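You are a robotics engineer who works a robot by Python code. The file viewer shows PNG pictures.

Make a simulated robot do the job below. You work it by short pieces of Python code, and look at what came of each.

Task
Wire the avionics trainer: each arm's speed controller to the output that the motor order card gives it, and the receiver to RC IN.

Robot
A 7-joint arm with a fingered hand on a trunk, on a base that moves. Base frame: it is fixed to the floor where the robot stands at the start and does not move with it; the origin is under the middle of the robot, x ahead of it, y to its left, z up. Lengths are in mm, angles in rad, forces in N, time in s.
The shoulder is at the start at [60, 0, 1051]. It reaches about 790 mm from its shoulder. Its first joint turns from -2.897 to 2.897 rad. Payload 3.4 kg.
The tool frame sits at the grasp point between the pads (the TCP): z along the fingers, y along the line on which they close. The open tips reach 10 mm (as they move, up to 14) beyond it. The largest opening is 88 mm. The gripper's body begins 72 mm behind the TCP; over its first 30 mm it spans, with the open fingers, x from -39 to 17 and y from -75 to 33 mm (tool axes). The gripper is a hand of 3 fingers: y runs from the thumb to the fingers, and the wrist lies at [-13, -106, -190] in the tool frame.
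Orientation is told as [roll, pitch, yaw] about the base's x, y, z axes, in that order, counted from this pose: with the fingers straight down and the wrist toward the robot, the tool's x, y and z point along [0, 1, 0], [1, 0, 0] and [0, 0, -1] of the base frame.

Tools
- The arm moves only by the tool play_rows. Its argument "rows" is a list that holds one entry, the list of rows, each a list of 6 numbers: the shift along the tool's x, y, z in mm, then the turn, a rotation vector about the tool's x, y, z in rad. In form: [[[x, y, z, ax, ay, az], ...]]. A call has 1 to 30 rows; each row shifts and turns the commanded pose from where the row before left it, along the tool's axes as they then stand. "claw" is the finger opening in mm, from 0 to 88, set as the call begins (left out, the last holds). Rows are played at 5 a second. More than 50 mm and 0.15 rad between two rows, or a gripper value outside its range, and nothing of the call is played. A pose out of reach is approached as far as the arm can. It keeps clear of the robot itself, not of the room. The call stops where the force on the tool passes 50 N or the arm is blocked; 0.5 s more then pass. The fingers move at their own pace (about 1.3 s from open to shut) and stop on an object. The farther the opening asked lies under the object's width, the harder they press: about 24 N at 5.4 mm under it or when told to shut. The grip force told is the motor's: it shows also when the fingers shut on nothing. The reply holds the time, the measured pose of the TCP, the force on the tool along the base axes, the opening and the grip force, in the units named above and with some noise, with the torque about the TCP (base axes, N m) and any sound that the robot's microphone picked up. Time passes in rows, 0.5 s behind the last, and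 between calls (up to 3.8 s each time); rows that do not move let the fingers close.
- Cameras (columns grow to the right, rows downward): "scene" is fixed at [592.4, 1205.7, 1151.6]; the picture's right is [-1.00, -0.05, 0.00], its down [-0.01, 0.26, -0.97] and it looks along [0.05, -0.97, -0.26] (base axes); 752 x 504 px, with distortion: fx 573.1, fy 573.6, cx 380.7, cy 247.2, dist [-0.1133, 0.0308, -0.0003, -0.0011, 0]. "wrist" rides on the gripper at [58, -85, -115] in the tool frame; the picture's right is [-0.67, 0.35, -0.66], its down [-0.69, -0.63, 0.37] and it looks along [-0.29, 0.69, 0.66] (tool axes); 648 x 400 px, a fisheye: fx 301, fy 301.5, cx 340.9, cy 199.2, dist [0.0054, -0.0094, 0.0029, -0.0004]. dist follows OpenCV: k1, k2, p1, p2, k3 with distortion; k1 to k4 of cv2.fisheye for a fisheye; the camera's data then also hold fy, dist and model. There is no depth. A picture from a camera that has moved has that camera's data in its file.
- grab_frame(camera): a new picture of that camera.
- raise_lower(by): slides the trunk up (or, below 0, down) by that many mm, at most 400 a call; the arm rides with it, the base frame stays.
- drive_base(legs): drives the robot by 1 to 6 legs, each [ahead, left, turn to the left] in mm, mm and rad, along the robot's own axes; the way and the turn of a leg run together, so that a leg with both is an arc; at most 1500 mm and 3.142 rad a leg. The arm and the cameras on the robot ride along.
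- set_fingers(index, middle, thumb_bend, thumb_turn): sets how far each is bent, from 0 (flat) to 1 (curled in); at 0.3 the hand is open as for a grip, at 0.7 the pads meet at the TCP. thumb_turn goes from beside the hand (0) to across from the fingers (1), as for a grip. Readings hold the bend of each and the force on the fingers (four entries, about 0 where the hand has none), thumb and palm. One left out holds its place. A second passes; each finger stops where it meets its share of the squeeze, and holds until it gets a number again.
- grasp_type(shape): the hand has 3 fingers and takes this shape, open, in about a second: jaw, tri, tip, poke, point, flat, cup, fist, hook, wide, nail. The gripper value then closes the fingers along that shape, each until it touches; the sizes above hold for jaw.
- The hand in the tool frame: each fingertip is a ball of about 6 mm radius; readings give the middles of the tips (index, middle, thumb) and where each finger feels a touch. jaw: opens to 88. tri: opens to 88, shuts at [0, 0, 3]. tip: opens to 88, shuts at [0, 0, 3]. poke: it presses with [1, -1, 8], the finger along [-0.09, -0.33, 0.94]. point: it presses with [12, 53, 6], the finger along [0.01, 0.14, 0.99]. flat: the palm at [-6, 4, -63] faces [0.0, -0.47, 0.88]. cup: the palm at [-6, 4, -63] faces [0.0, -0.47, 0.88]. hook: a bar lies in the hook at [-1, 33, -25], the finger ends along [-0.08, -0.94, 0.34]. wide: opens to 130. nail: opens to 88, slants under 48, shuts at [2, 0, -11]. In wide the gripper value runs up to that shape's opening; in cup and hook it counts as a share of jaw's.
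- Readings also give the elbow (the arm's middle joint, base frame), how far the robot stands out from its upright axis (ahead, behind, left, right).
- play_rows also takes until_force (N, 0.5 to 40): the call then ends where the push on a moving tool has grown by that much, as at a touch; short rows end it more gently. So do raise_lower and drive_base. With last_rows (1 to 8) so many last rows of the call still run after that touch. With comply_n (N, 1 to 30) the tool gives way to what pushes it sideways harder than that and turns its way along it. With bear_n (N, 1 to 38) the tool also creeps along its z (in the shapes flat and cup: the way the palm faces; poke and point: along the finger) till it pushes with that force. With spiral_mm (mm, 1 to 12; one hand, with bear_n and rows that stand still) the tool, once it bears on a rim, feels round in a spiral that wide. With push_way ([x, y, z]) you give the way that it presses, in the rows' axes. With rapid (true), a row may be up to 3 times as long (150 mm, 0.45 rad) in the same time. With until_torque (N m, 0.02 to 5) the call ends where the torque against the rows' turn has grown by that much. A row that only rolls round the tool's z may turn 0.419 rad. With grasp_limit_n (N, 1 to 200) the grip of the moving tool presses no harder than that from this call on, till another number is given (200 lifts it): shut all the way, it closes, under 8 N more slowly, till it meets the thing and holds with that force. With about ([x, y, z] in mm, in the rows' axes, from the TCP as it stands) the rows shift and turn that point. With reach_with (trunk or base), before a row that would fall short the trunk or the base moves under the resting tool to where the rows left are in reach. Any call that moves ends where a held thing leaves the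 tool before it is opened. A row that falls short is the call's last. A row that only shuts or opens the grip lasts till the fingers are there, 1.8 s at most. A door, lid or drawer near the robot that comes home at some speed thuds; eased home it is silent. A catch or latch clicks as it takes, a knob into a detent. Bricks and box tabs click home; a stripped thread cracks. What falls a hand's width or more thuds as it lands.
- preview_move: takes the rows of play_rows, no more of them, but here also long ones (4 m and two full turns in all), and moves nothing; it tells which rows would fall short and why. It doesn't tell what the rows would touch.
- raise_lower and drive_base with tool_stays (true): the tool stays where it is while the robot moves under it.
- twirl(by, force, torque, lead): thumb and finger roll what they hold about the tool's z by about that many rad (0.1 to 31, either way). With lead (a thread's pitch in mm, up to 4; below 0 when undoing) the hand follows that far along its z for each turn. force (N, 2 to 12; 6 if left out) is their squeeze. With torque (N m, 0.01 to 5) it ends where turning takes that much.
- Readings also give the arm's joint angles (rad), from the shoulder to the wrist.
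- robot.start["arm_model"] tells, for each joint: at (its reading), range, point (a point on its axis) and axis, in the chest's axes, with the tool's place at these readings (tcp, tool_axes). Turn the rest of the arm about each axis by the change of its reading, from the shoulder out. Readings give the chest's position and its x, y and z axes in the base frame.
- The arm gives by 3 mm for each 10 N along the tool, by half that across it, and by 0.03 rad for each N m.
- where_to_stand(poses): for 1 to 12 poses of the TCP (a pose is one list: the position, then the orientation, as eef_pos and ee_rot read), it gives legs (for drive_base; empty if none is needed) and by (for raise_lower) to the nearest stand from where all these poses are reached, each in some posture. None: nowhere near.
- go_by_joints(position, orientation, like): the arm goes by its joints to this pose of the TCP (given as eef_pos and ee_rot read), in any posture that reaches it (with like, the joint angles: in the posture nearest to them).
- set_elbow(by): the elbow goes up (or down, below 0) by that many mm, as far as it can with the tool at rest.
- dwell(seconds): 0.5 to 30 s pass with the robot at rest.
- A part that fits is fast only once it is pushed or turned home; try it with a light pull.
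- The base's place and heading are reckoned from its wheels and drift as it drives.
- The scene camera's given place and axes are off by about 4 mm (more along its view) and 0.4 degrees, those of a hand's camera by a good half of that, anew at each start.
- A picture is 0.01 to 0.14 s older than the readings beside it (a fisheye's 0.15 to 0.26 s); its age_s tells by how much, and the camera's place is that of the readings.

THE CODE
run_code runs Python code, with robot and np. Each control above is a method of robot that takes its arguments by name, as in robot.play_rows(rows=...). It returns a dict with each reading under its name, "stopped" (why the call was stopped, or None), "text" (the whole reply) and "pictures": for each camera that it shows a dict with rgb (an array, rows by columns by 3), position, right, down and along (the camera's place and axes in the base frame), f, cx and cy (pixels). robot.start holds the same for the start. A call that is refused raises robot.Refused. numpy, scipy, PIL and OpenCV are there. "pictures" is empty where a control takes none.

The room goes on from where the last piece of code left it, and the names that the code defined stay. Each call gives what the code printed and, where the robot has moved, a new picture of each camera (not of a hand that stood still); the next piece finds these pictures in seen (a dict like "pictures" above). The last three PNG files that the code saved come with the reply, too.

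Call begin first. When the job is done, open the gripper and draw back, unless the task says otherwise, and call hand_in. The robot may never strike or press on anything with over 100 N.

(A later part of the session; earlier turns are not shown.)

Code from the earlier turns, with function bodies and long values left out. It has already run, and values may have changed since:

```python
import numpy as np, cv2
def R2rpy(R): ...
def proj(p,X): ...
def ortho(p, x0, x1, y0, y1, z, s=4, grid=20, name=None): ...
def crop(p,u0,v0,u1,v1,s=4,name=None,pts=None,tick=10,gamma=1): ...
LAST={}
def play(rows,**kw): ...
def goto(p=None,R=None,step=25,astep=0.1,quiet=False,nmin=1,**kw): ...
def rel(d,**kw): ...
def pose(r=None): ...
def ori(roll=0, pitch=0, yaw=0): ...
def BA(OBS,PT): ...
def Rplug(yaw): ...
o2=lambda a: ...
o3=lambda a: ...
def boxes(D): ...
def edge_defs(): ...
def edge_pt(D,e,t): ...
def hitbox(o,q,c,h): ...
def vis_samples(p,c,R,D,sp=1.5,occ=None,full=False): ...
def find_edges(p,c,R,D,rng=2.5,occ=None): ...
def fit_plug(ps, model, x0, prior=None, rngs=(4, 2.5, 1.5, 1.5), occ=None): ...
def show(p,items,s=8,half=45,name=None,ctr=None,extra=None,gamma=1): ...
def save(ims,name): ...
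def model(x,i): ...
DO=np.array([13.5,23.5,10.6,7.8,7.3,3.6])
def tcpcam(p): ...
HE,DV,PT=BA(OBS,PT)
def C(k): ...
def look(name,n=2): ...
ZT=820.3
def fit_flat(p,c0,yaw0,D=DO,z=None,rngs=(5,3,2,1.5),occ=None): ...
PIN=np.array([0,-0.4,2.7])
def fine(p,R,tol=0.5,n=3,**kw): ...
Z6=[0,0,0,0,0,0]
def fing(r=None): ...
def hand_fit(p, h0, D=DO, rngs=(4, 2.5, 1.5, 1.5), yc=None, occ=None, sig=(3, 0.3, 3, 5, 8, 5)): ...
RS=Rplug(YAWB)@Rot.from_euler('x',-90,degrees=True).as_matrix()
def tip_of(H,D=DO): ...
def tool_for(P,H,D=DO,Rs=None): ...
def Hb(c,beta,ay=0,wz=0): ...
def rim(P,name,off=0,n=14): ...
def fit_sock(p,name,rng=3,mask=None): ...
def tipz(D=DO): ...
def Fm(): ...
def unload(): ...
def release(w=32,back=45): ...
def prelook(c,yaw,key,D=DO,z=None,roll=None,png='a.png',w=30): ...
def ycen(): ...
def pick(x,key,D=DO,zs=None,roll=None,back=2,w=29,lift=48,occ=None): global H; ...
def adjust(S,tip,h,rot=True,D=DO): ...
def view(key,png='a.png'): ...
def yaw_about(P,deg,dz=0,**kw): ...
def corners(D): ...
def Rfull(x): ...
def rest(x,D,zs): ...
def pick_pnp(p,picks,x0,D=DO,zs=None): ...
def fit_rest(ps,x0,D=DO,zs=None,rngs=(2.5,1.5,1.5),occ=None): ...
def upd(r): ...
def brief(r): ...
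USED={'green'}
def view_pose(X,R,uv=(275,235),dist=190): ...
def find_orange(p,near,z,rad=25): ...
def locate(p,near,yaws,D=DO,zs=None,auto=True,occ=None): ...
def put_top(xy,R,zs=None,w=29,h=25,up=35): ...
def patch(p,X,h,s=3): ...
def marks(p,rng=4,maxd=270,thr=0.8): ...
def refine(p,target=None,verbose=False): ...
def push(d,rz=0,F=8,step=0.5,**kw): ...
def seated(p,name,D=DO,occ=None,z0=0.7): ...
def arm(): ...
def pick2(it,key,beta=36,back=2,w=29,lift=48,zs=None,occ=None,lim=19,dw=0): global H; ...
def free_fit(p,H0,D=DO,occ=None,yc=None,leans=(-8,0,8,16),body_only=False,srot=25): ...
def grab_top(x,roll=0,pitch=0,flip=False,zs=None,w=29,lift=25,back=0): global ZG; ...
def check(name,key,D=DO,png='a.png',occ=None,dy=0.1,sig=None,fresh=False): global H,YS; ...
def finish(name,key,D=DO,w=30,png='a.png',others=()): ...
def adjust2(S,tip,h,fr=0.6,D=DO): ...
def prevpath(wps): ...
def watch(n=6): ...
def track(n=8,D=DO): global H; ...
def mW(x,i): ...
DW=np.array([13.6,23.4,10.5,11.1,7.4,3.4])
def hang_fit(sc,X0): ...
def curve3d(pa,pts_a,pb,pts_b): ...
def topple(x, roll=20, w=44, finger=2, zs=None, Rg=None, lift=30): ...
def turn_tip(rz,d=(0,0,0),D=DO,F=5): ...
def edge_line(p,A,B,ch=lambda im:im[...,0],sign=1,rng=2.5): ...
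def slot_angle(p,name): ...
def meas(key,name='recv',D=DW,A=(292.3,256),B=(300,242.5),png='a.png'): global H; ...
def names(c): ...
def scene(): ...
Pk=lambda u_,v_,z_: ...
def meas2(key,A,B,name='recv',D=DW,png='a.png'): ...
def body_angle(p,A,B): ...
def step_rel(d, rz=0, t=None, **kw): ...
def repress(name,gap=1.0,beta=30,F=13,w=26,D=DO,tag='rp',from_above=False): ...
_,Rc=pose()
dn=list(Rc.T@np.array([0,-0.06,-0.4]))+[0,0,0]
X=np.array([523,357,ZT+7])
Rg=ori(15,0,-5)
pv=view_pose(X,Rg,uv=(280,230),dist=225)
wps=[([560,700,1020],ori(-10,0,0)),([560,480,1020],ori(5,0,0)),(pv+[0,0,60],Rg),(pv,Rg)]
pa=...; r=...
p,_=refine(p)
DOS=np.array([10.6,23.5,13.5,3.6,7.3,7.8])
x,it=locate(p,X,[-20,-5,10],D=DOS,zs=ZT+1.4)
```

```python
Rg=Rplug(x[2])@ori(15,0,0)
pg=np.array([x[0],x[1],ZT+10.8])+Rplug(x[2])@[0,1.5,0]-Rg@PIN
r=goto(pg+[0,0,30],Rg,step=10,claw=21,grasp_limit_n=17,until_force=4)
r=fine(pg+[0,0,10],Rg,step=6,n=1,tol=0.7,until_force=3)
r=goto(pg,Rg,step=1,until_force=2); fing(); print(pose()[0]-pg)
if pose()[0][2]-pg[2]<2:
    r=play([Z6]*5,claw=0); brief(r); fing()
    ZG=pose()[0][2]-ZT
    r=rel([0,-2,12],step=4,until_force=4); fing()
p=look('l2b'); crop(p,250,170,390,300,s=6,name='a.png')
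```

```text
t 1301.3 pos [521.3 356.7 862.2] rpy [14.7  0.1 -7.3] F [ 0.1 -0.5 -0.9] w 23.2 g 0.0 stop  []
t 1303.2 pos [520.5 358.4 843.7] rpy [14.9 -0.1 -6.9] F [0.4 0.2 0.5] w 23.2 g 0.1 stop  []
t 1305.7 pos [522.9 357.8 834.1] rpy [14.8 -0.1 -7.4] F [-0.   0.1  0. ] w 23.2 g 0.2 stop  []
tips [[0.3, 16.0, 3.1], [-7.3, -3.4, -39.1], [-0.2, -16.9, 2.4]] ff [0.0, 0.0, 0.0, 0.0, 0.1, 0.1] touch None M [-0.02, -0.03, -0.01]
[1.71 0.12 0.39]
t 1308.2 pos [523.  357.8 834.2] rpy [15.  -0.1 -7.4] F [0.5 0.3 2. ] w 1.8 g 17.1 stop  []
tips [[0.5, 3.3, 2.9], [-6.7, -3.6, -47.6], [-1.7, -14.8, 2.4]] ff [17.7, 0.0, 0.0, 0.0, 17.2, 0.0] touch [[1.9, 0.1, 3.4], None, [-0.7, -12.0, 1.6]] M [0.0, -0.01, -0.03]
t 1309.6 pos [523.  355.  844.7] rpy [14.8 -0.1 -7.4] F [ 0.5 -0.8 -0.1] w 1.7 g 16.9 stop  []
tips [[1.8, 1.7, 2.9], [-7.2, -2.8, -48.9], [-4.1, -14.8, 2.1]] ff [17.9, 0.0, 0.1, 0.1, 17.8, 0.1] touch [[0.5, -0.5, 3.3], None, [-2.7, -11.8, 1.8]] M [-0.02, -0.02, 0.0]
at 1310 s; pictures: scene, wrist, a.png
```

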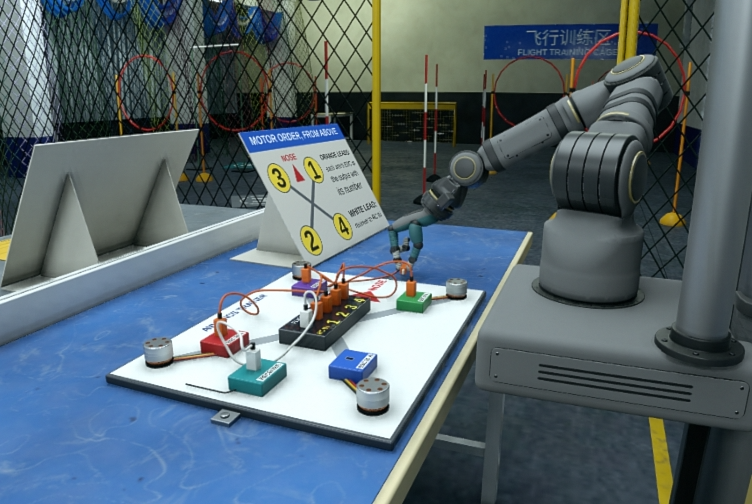

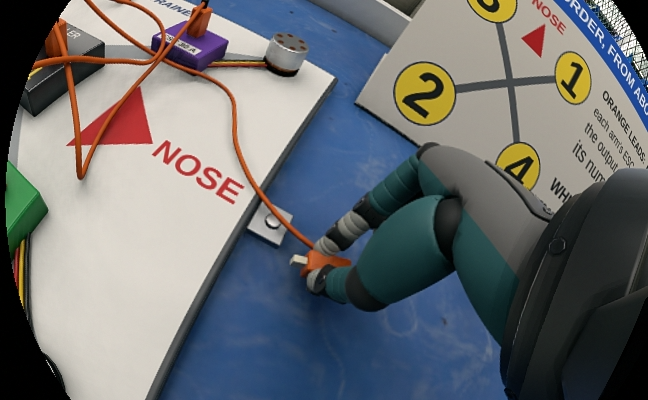

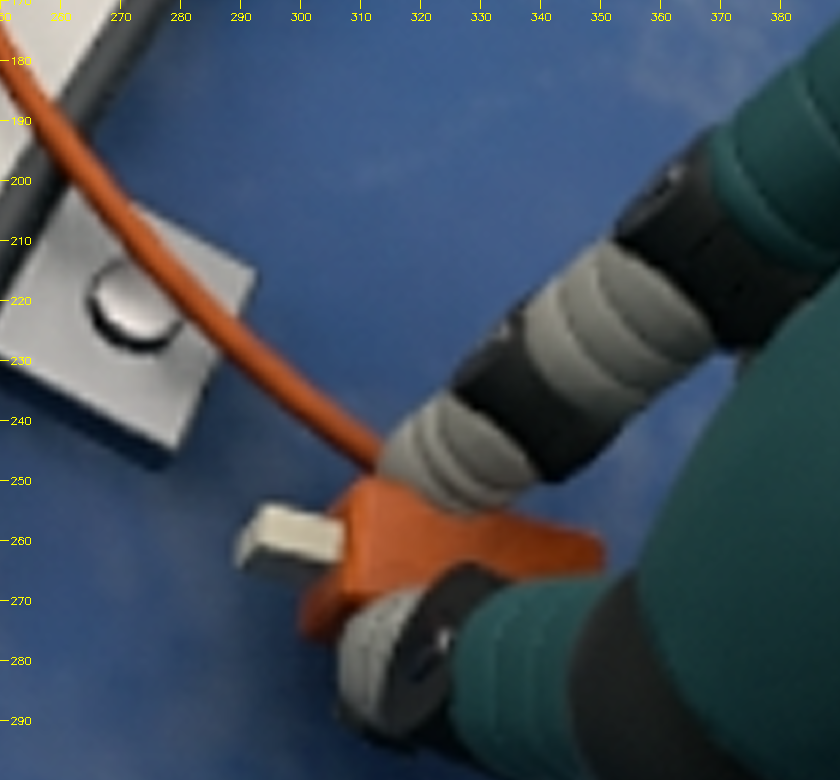

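```python
import inspect
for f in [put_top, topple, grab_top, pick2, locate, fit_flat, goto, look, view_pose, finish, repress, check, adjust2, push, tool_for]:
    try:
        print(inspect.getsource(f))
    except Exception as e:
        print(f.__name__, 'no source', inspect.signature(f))
print(pose()); print(fing())
```

```text
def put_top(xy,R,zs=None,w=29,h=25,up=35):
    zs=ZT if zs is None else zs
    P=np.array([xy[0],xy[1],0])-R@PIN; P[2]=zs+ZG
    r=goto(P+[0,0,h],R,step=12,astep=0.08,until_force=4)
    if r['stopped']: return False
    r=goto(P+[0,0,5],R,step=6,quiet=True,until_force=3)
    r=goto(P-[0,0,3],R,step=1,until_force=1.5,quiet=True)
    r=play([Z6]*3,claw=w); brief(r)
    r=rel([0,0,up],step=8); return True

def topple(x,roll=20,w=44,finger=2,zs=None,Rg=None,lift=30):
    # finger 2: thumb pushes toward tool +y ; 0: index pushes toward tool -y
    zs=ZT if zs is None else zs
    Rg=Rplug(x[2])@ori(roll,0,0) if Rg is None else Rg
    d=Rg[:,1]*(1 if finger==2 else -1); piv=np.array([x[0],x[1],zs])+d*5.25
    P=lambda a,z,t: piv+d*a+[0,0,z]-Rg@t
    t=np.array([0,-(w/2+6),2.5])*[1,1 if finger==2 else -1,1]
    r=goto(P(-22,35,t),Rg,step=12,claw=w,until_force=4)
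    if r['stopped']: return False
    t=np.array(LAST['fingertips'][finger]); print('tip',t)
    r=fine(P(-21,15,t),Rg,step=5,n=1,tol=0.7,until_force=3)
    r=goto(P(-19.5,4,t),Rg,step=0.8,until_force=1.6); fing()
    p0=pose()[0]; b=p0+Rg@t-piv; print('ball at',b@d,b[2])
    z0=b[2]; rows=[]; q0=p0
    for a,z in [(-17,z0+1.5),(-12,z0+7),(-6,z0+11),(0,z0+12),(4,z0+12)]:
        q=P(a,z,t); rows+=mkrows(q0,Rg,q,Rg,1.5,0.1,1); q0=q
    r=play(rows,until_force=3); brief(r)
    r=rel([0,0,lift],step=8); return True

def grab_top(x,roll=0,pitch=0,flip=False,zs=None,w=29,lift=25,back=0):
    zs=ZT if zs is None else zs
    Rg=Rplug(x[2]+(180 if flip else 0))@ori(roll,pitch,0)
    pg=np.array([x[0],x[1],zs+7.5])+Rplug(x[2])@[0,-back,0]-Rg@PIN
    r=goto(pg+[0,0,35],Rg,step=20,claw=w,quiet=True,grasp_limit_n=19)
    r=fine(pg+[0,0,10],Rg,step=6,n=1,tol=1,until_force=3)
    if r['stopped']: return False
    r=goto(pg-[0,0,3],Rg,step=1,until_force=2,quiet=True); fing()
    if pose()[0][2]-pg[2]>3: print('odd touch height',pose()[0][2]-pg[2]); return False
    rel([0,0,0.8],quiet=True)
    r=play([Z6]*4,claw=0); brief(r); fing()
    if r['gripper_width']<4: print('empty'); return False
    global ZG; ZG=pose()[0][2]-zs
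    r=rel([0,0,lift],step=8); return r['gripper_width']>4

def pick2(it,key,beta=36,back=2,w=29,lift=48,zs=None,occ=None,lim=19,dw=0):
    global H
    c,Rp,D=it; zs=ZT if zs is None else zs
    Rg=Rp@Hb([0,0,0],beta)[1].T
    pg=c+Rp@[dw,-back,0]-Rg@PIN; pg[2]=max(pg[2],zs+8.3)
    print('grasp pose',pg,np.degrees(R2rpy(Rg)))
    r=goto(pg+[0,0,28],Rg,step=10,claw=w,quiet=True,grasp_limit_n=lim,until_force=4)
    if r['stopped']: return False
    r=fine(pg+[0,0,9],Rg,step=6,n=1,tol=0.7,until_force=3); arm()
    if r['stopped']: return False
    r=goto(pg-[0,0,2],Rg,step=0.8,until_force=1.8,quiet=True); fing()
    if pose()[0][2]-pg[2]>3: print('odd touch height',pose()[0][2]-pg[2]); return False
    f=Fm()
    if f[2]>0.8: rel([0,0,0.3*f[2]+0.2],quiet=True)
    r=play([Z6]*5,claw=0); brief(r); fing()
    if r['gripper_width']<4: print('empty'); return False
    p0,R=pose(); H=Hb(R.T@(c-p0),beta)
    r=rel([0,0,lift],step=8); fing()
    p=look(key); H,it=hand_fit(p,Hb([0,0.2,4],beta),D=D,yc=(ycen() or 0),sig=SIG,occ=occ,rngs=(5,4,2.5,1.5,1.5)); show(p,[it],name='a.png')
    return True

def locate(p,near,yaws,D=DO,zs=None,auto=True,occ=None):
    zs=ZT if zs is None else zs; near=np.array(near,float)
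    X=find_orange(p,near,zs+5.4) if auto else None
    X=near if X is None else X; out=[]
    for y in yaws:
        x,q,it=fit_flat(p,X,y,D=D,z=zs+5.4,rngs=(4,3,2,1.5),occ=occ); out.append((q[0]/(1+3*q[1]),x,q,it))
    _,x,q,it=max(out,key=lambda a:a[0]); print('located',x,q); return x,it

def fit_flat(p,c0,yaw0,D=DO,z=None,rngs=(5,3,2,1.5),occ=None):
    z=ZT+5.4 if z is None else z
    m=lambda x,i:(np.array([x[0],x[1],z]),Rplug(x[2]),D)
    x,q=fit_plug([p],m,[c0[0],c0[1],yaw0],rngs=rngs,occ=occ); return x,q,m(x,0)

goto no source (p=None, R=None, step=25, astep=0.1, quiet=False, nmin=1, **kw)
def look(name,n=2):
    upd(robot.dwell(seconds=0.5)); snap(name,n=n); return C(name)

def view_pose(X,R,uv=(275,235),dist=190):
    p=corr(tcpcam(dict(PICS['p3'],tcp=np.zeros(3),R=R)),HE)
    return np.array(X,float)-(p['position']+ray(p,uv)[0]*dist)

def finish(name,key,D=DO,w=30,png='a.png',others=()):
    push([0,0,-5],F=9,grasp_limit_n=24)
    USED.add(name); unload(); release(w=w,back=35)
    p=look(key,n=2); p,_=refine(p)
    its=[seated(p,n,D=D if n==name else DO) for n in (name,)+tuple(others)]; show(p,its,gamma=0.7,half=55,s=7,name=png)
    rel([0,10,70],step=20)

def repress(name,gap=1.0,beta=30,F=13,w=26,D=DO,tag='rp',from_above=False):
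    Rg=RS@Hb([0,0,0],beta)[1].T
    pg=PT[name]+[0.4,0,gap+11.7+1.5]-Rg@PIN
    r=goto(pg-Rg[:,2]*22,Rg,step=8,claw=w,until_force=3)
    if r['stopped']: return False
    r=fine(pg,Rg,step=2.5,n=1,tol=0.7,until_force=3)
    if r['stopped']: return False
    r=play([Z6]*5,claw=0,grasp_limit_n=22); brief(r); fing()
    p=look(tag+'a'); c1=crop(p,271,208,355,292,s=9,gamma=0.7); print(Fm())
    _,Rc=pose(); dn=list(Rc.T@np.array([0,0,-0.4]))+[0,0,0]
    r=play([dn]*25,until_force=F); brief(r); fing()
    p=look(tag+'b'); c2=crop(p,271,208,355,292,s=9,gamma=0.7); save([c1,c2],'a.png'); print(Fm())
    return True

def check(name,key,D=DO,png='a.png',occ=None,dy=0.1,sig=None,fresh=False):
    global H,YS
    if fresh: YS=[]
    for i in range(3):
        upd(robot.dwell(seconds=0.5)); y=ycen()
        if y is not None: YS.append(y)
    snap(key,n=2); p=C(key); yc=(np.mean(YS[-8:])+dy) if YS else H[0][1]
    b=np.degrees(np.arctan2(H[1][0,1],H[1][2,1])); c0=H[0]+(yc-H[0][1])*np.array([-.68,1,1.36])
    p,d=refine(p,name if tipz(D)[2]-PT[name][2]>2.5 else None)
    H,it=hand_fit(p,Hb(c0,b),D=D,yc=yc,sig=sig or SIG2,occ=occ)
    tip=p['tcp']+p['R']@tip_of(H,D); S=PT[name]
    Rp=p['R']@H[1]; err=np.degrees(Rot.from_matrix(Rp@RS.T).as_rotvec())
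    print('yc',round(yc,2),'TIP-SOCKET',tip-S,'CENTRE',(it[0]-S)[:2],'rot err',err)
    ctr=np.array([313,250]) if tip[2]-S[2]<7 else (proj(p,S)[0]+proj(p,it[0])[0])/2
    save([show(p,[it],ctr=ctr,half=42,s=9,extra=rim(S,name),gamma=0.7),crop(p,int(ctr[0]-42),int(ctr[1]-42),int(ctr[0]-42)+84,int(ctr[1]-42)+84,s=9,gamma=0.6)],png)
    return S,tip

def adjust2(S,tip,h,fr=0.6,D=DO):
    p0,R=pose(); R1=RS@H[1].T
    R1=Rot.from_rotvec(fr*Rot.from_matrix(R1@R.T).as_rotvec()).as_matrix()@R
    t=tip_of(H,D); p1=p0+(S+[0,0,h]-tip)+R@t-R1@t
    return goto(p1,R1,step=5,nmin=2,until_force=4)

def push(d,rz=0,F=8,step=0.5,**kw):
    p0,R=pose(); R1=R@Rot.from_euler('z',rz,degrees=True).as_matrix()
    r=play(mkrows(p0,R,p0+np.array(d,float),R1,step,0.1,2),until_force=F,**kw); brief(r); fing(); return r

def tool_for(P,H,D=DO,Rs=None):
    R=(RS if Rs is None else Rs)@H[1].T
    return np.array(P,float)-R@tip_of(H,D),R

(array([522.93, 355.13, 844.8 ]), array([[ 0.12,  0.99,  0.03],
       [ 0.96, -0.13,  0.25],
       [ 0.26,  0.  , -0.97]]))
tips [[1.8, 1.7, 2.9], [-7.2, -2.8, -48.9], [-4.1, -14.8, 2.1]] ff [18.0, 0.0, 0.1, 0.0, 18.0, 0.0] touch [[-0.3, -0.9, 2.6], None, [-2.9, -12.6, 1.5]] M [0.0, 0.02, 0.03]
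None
at 1310 s; pictures: none, as the robot has not moved
```

```python
p=look('n1'); 
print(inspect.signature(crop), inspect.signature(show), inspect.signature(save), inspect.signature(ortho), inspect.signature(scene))
save([crop(p,220,150,420,350,s=4,gamma=0.7)],'a.png')
brief(LAST); fing(); print(Fm())
```

```text
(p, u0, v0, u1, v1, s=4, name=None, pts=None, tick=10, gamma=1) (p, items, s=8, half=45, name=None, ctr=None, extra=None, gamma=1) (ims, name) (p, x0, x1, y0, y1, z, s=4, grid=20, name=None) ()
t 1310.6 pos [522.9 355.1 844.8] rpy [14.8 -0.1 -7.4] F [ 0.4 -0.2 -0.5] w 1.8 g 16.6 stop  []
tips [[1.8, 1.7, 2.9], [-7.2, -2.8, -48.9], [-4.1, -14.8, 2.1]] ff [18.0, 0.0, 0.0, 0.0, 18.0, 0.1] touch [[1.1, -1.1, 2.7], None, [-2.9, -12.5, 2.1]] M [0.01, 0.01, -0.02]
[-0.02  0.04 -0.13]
at 1311 s; pictures: scene, wrist, a.png
```

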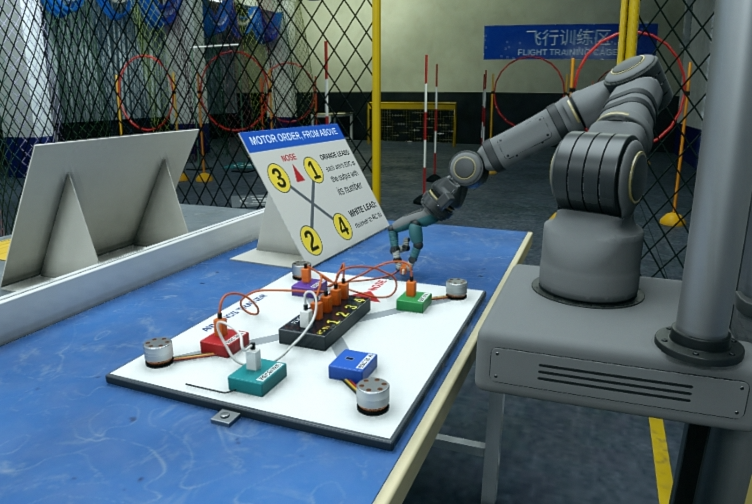

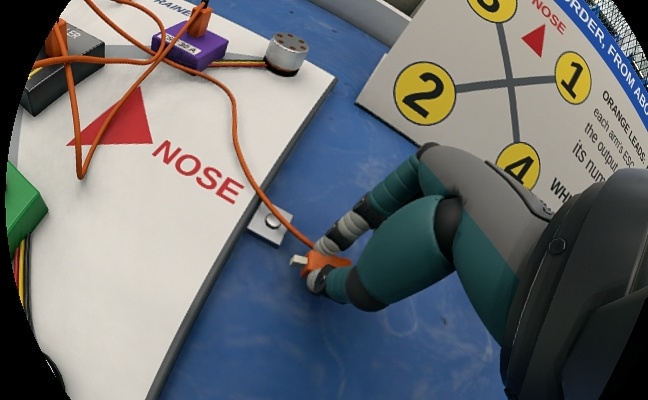

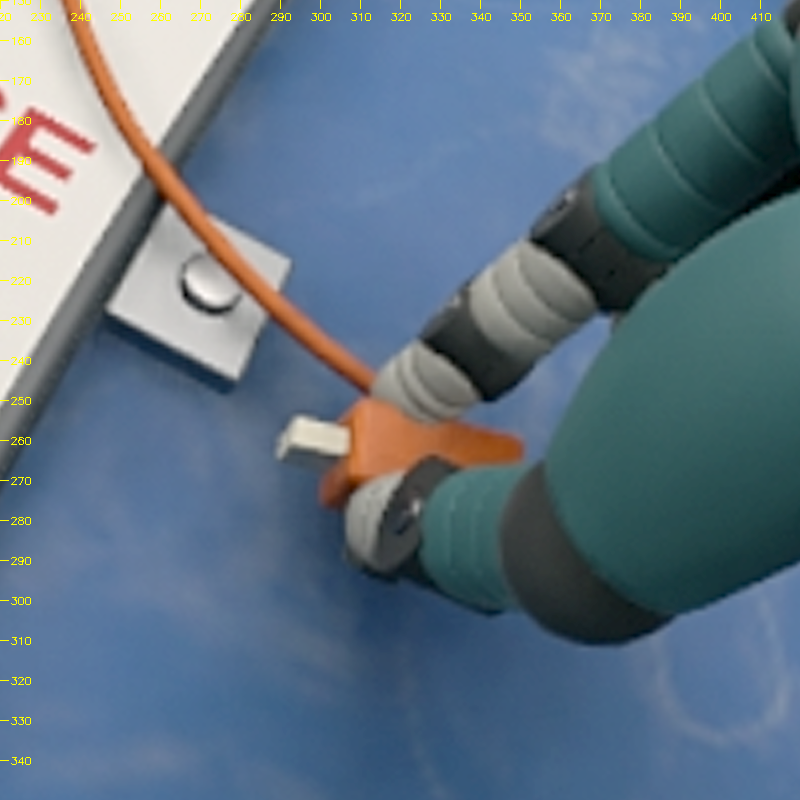

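```python
Rn=Rplug(12)@ori(14.8,0,0)
print(np.degrees(R2rpy(Rn)), np.degrees(R2rpy(pose()[1])))
prevpath([(np.array([466,356,846.]),Rn)])
r=goto(np.array([466,356,846.]),Rn,step=4,astep=0.04,until_force=3,grasp_limit_n=13); fing()
p=look('n2'); save([crop(p,220,150,420,350,s=4,gamma=0.7)],'a.png')
```

```text
[14.8  0.  12. ] [14.84 -0.11 -7.4 ]
1 every row is in reach
fingertips at the last pose, as now bent (base frame): [[555.0, 200.0, 844.0], [549.0, 179.0, 891.0], [538.0, 196.0, 843.0]]
t 1314.5 pos [465.4 356.8 844.9] rpy [14.9 -0.3 11.8] F [-0.6  0.8  0.8] w 1.0 g 12.7 stop  []
tips [[0.6, 3.1, 2.9], [-6.9, -1.3, -49.6], [-4.1, -14.8, 2.1]] ff [14.6, 0.1, 0.0, 0.0, 14.5, 0.0] touch [[-0.4, -0.3, 3.5], None, [-3.2, -11.8, 2.4]] M [0.01, -0.01, 0.0]
at 1315 s; pictures: scene, wrist, a.png
```

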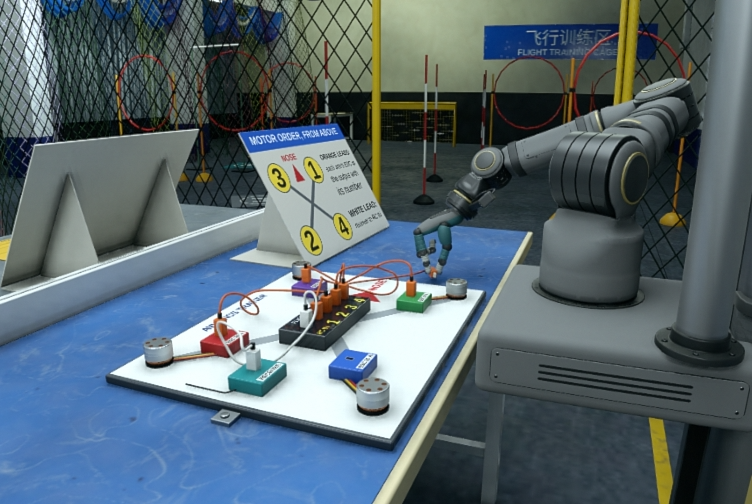

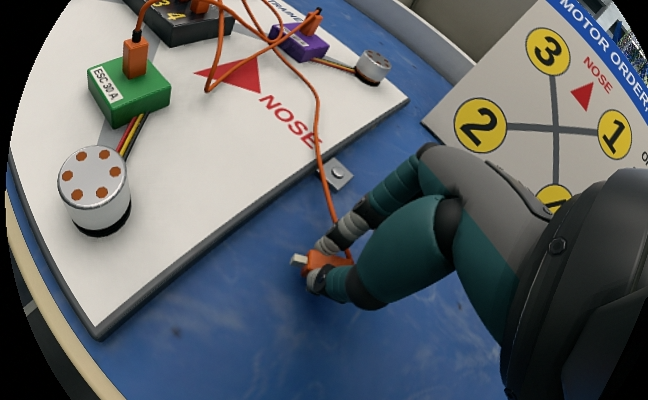

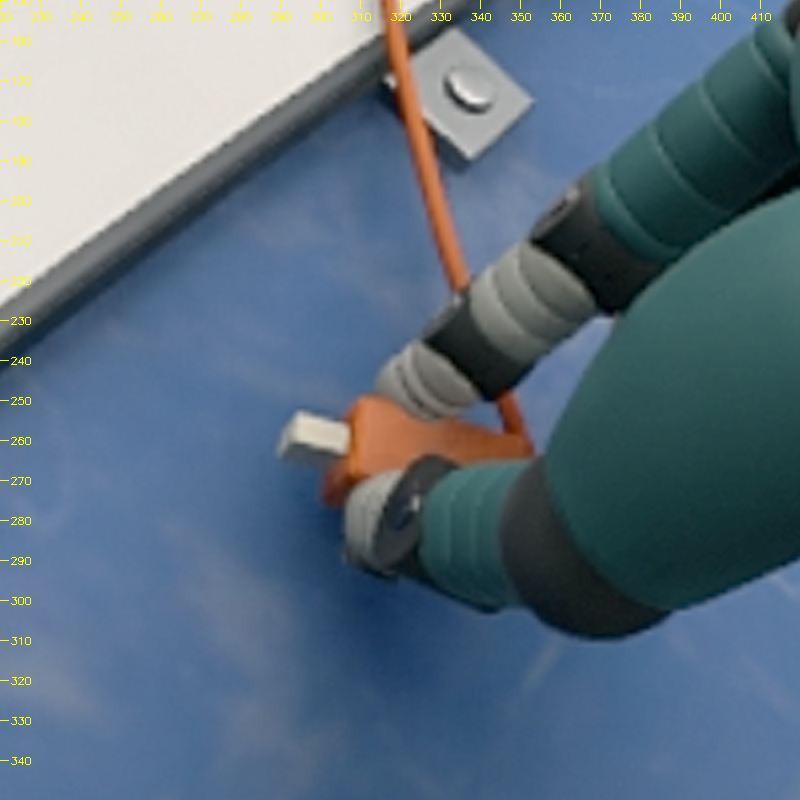

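```python
p0,R=pose()
r=goto(np.array([466,356,835.]),Rn,step=1,until_force=3,grasp_limit_n=6); fing()
p=look('n3'); save([crop(p,220,150,420,350,s=4,gamma=0.7)],'a.png'); print(Fm())
```

```text
t 1317.3 pos [464.9 356.9 838.1] rpy [15.  -0.1 12.1] F [-0.5  0.5  0.3] w 3.2 g 6.3 stop  []
tips [[2.2, 4.0, 4.2], [-6.9, -1.3, -49.6], [-2.2, -14.7, 2.9]] ff [7.4, 0.1, 0.1, 0.1, 7.3, 0.0] touch [[0.8, 0.9, 4.1], None, [-0.9, -11.4, 2.7]] M [0.03, -0.02, 0.0]
[-0.08 -0.01 -0.3 ]
at 1318 s; pictures: scene, wrist, a.png
```

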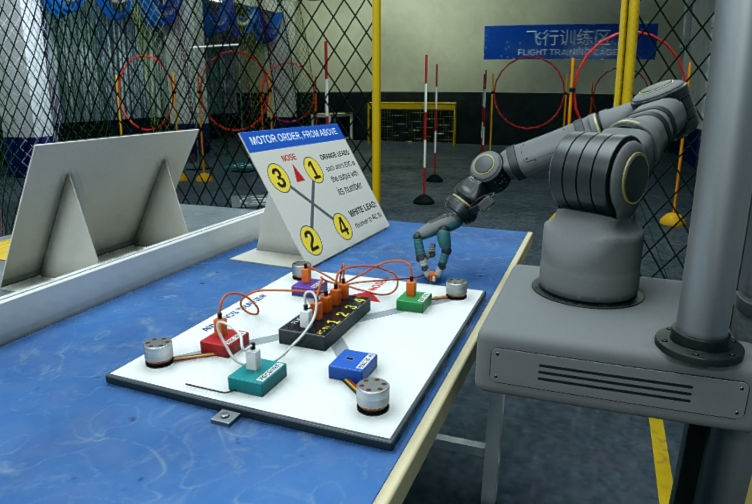

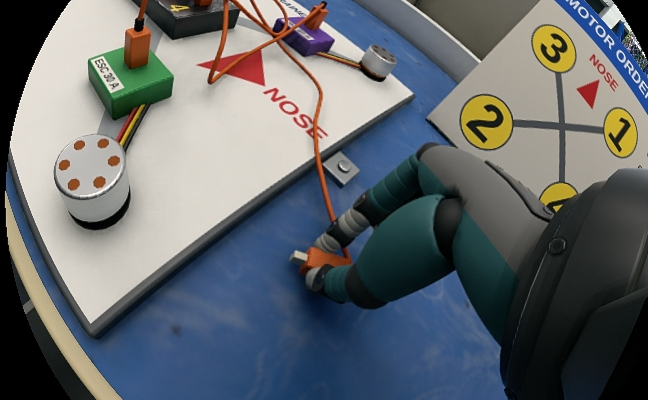

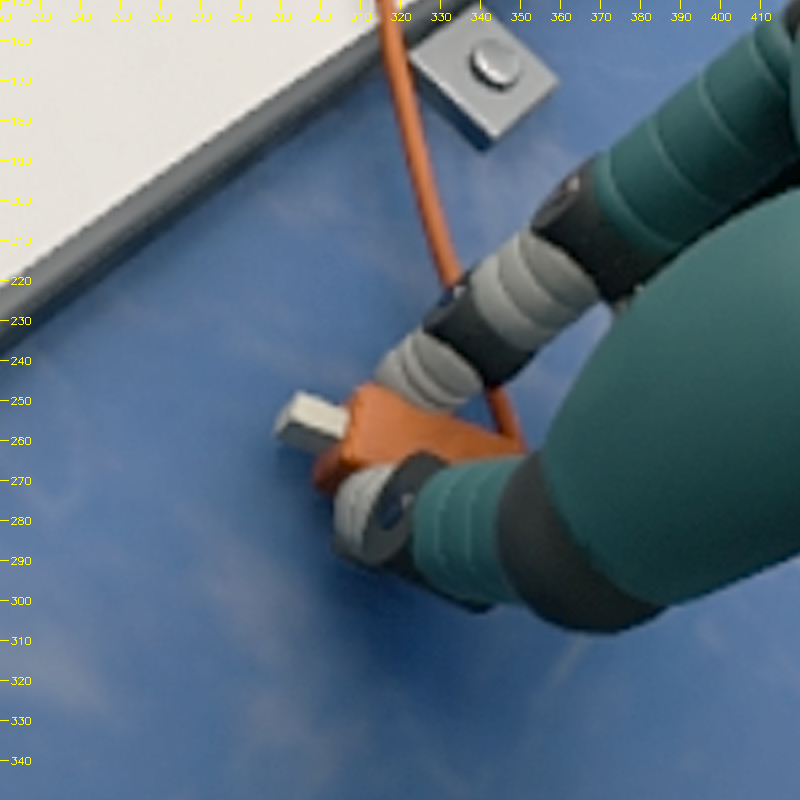

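```python
r=goto(np.array([466,356,829.]),Rn,step=1,until_force=2); fing(); print(Fm())
p=look('n4'); c1=crop(p,220,150,420,350,s=4,gamma=0.7)
save([c1],'a.png')
```

```text
t 1320.1 pos [467.  356.9 833.3] rpy [15.   0.1 12.1] F [-0.  -0.5  1.1] w 3.6 g 6.0 stop stopped in row 6: the force on the tool changed by as much a []
tips [[2.2, 4.0, 4.2], [-6.9, -1.3, -49.6], [-3.5, -14.8, 3.0]] ff [7.6, 0.1, 0.0, 0.0, 7.9, 0.1] touch [[1.3, 1.0, 3.3], None, [-2.0, -10.7, 2.6]] M [0.0, 0.0, 0.01]
[-0.06  0.29  1.83]
at 1321 s; pictures: scene, wrist, a.png
```

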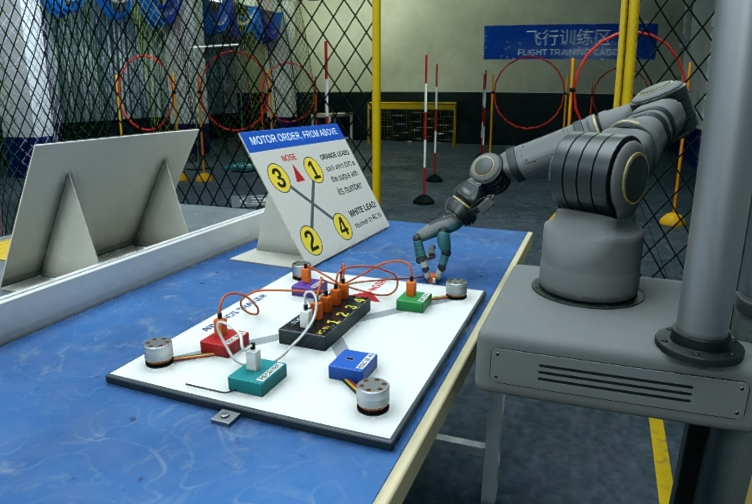

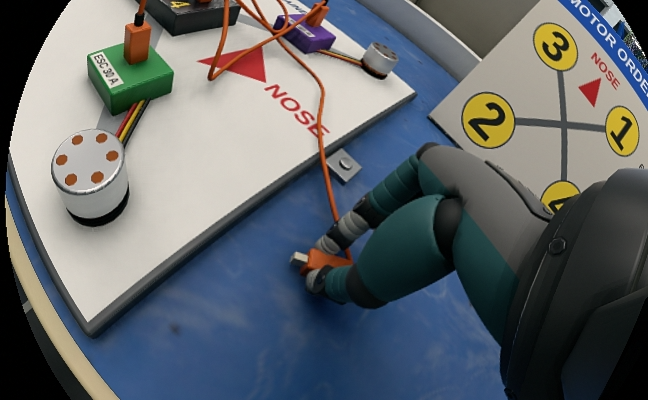

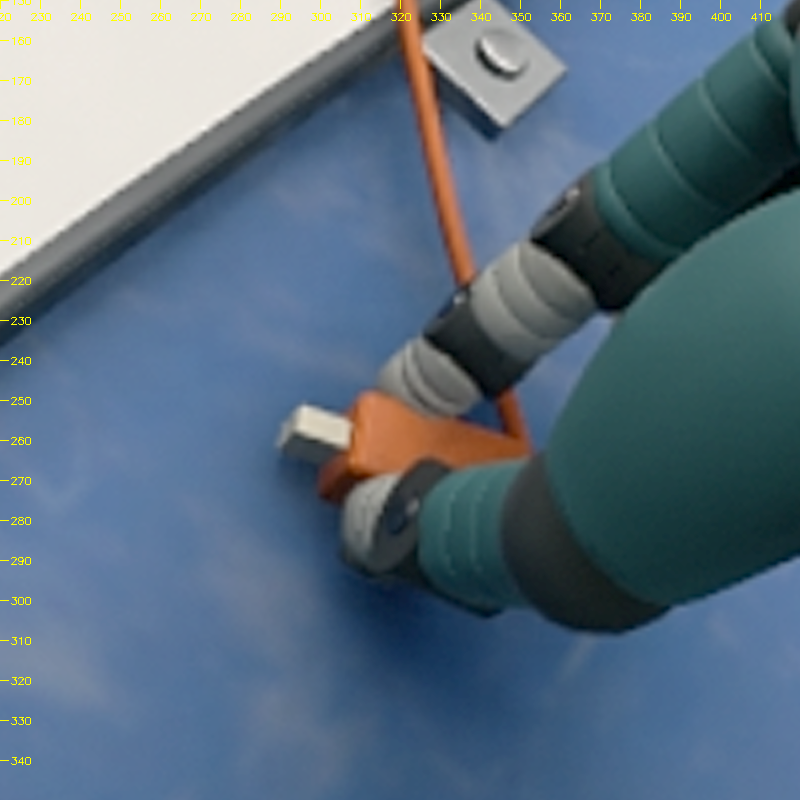

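```python
r=play([Z6]*4,claw=27); brief(r)
r=rel([0,0,35],step=8)
X=np.array([464,356,ZT+5.4]); Rg=ori(53,0,12)
pv=view_pose(X,Rg,uv=(305,245),dist=195); print(pv)
prevpath([(pv,Rg)])
r=goto(pv,Rg,step=15,astep=0.1,until_force=4); arm()
p=look('n5'); save([crop(p,240,180,370,310,s=6,gamma=0.7)],'a.png')
```

```text
t 1323.1 pos [467.1 357.  833.1] rpy [15.   0.1 12.1] F [-0.4 -0.3  0.3] w 26.4 g 0.1 stop  []
t 1324.6 pos [467.4 355.6 869.7] rpy [15.   0.1 12.1] F [-0.3  0.1  0.1] w 26.4 g 0.0 stop  []
[450.67 324.51 847.95]
2 every row is in reach
fingertips at the last pose, as now bent (base frame): [[548.0, 173.0, 846.0], [520.0, 137.0, 867.0], [508.0, 177.0, 846.0]]
t 1326.9 pos [449.2 323.9 848.6] rpy [52.9  0.  12.1] F [-0.1  0.2  1.2] w 26.4 g 0.0 stop  []
q [-1.311, -1.339, -2.128, 1.527, -0.115, 1.262, -0.869] elbow [ 149.92  297.57 1097.2 ] chest z 1057.5
at 1327 s; pictures: scene, wrist, a.png
```

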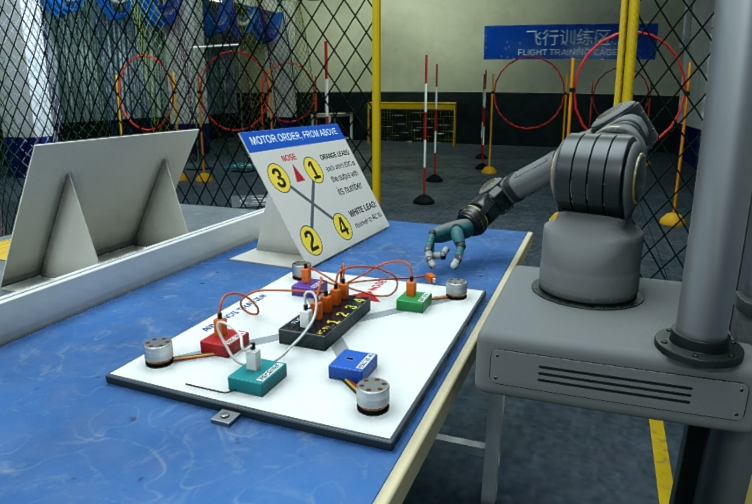

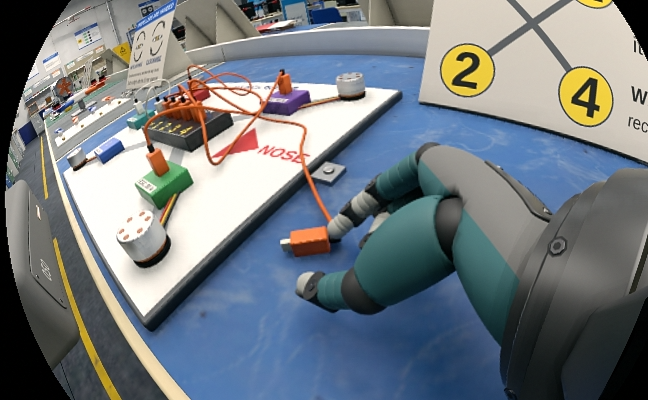

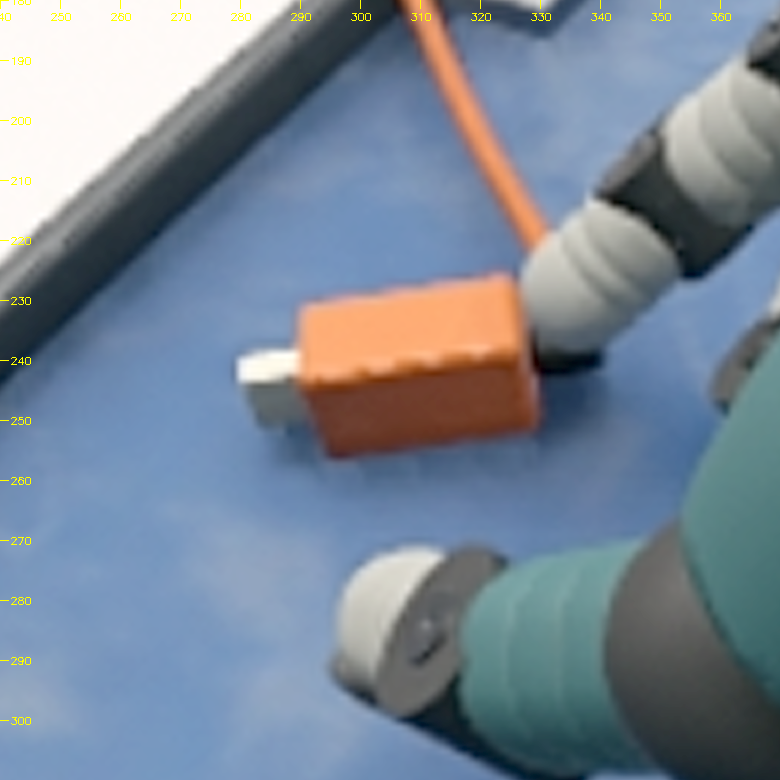

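```python
x,it=locate(p,[464,356],[0,12,24,36],D=DOS,zs=ZT+1.4)
show(p,[it],name='a.png'); print(DOS, DO)
```

```text
located [466.1  353.2   37.75] (101, 0.22)
[10.6 23.5 13.5  3.6  7.3  7.8] [13.5 23.5 10.6  7.8  7.3  3.6]
at 1327 s; pictures: a.png
```

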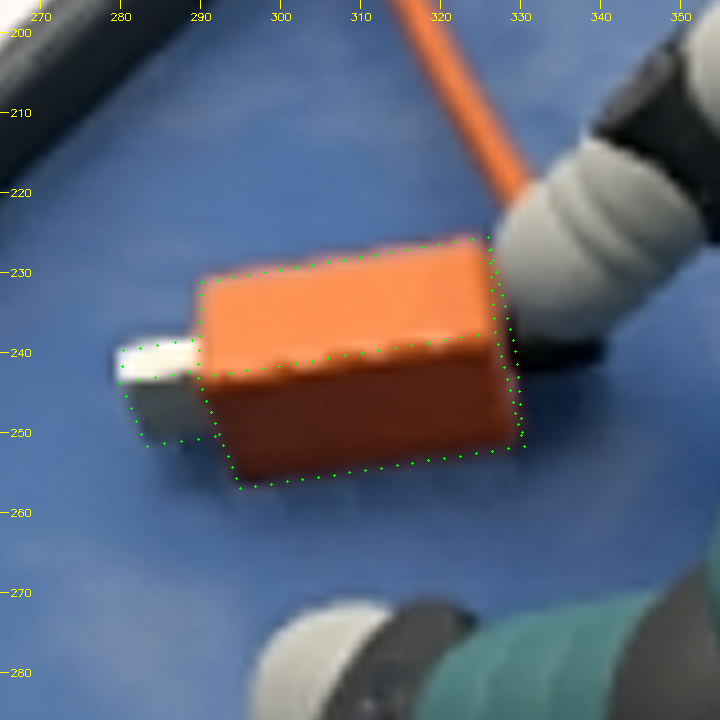

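```python
Rt=Rplug(x[2])@ori(20,0,0)
prevpath([(np.array([455,335,875.]),ori(40,0,25)),(np.array([470,355,860.]),Rt),(np.array([470,356,830.]),Rt)])
r=goto(np.array([460,340,872.]),Rt,step=12,astep=0.1,until_force=4,claw=44); arm()
ok=topple(x); print(ok)
```

```text
4 every row is in reach
fingertips at the last pose, as now bent (base frame): [[575.0, 205.0, 826.0], [560.0, 176.0, 865.0], [538.0, 191.0, 827.0]]
t 1329.7 pos [460.  341.  871.6] rpy [20.1 -0.1 37.7] F [-0.4 -0.2  0.9] w 41.9 g 0.0 stop  []
q [-1.293, -1.107, -1.953, 1.796, -0.349, 1.096, -1.164] elbow [ 155.57  317.96 1165.3 ] chest z 1058.2
t 1331.3 pos [476.5 359.2 857.8] rpy [20.4 -0.1 37.8] F [-1.3  0.7 -0.2] w 41.9 g 0.2 stop  []
tip [  0.6 -27.6   2.7]
t 1333.1 pos [476.8 359.1 836.4] rpy [19.8  0.  37.7] F [ 0.3 -1.   0.4] w 41.9 g 0.0 stop  []
t 1336.0 pos [476.8 360.3 830. ] rpy [19.8  0.2 37.7] F [ 0.6 -0.1  0.2] w 42.3 g 0.0 stop stopped in row 12: the force on the tool changed by as much  []
tips [[0.7, 28.0, 3.2], [-7.2, -4.7, -39.4], [0.6, -27.6, 2.7]] ff [0.1, 0.0, 0.0, 0.0, 0.7, 0.0] touch [None, None, [-4.9, -31.1, 9.3]] M [0.04, 0.02, 0.0]
ball at -20.08501628338447 7.368042009873534
t 1340.6 pos [495.  374.1 842.7] rpy [19.8  0.1 37.7] F [ 0.5 -0.4 -0.2] w 43.9 g 0.2 stop  []
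t 1341.8 pos [495.6 374.8 874.1] rpy [19.7  0.1 37.8] F [ 0.1 -0.1 -0.1] w 43.9 g 0.1 stop  []
True
at 1342 s; pictures: scene, wrist
```

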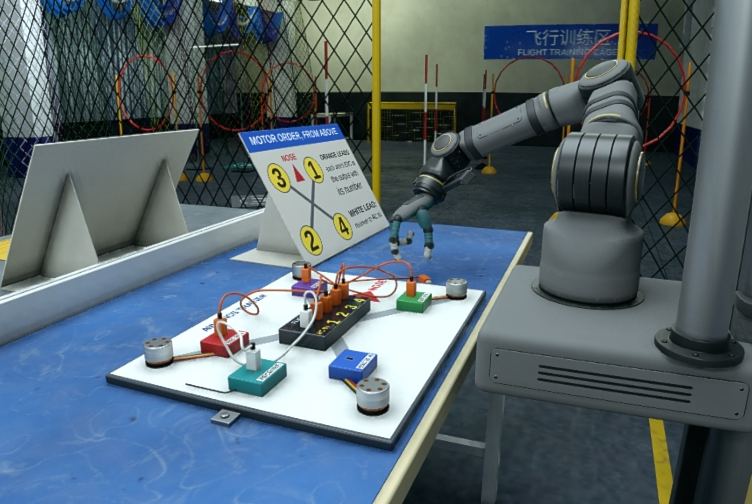

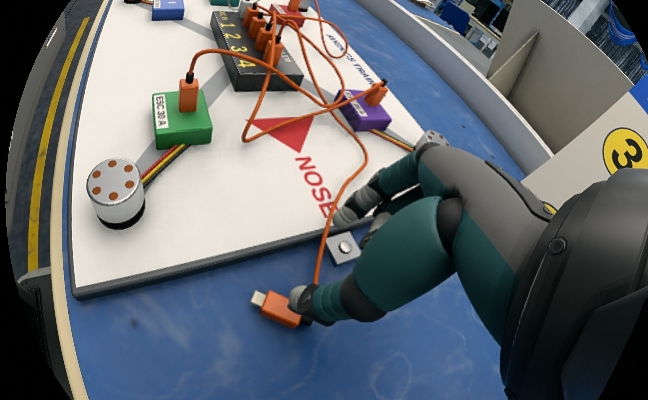

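```python
X=np.array([476,360,ZT+5.4]); Rg=ori(53,0,30)
pv=view_pose(X,Rg,uv=(305,245),dist=195); print(pv)
prevpath([(pv+[0,0,15],Rg),(pv,Rg)])
r=goto(pv+[0,0,12],Rg,step=15,astep=0.1,until_force=4,claw=27); r=goto(pv,Rg,step=6,until_force=4); arm()
p=look('n6'); x,it=locate(p,X[:2],[15,25,35,45])
save([show(p,[it]),crop(p,220,130,400,310,s=4,gamma=0.7)],'a.png')
```

```text
[473.06 325.93 847.95]
3 every row is in reach
fingertips at the last pose, as now bent (base frame): [[576.0, 175.0, 844.0], [553.0, 130.0, 865.0], [521.0, 163.0, 845.0]]
t 1344.7 pos [472.7 326.6 859.3] rpy [53.3  0.  30. ] F [-0.5  0.2  0.1] w 25.8 g 0.0 stop  []
t 1345.6 pos [473.2 324.4 847. ] rpy [53.3  0.  30. ] F [ 0.2 -0.2  0.1] w 25.8 g 0.1 stop  []
q [-1.611, -1.408, -2.162, 1.201, -0.154, 1.555, -0.956] elbow [ 227.22  293.55 1080.8 ] chest z 1057.2
located [476.03 363.6   45.63] (95, 0.19)
at 1346 s; pictures: scene, wrist, a.png
```

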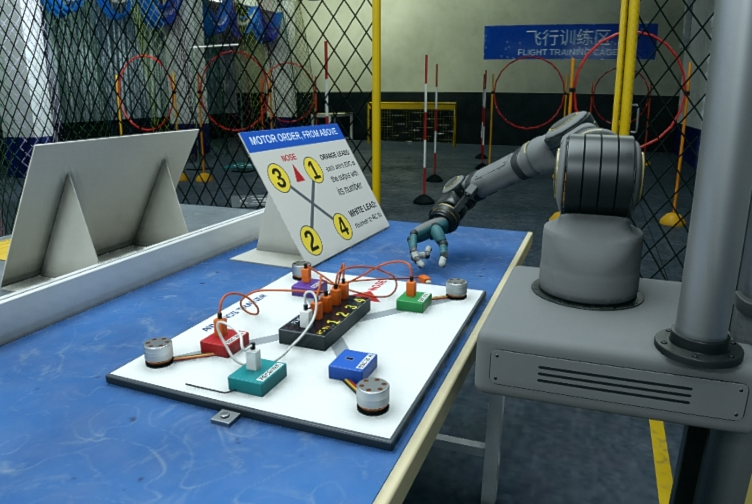

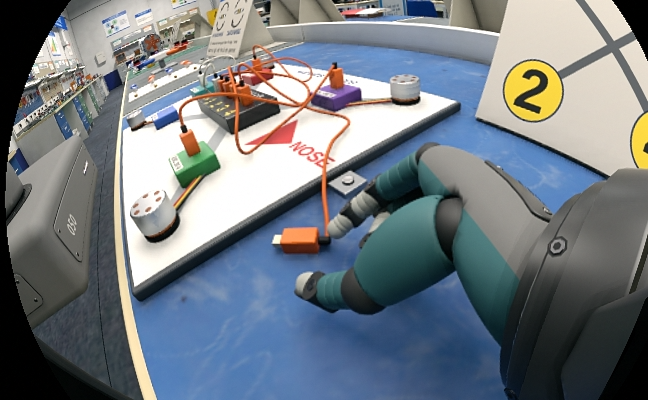

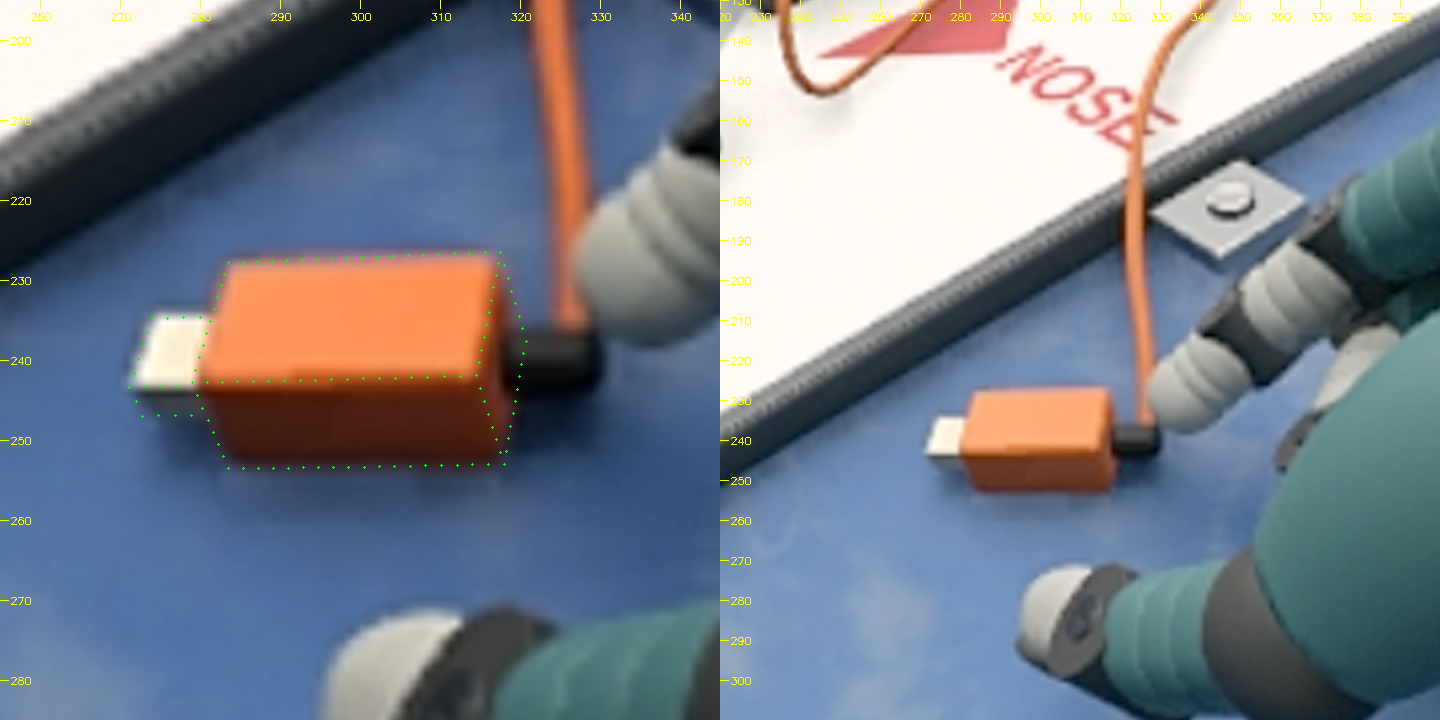

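```python
c,Rp,D=it; Rg=Rp@Hb([0,0,0],36)[1].T; print(np.degrees(R2rpy(Rg)))
pg=c+Rp@[0,-2,0]-Rg@PIN; pg[2]=max(pg[2],ZT+8.3)
print(pg, 'wrist', pg+Rg@[-13,-106,-190])
prevpath([(pg+[0,0,28],Rg),(pg,Rg),(pg+[0,0,50],Rg)])
# a second look from the grasp's own yaw
pv=view_pose(c,Rg,uv=(305,245),dist=195); r=goto(pv,Rg,step=8,until_force=4); arm()
p=look('n7'); x,it=locate(p,c[:2],[x[2]-4,x[2],x[2]+4])
save([show(p,[it]),crop(p,220,130,400,310,s=4,gamma=0.7)],'a.png')
```

```text
[54.    0.   45.63]
[479.31 360.96 828.6 ] wrist [520.54 172.35 929.76]
3 every row is in reach
fingertips at the last pose, as now bent (base frame): [[582.0, 211.0, 876.0], [580.0, 165.0, 897.0], [547.0, 191.0, 877.0]]
t 1347.3 pos [483.3 330.  847.8] rpy [53.8  0.1 45.7] F [0.5 0.5 0.4] w 25.8 g 0.0 stop  []
q [-1.847, -1.48, -2.203, 0.941, -0.213, 1.792, -1.073] elbow [ 286.9   306.56 1067.7 ] chest z 1063.3
located [476.71 363.79  44.64] (92, 0.13)
at 1348 s; pictures: scene, wrist, a.png
```

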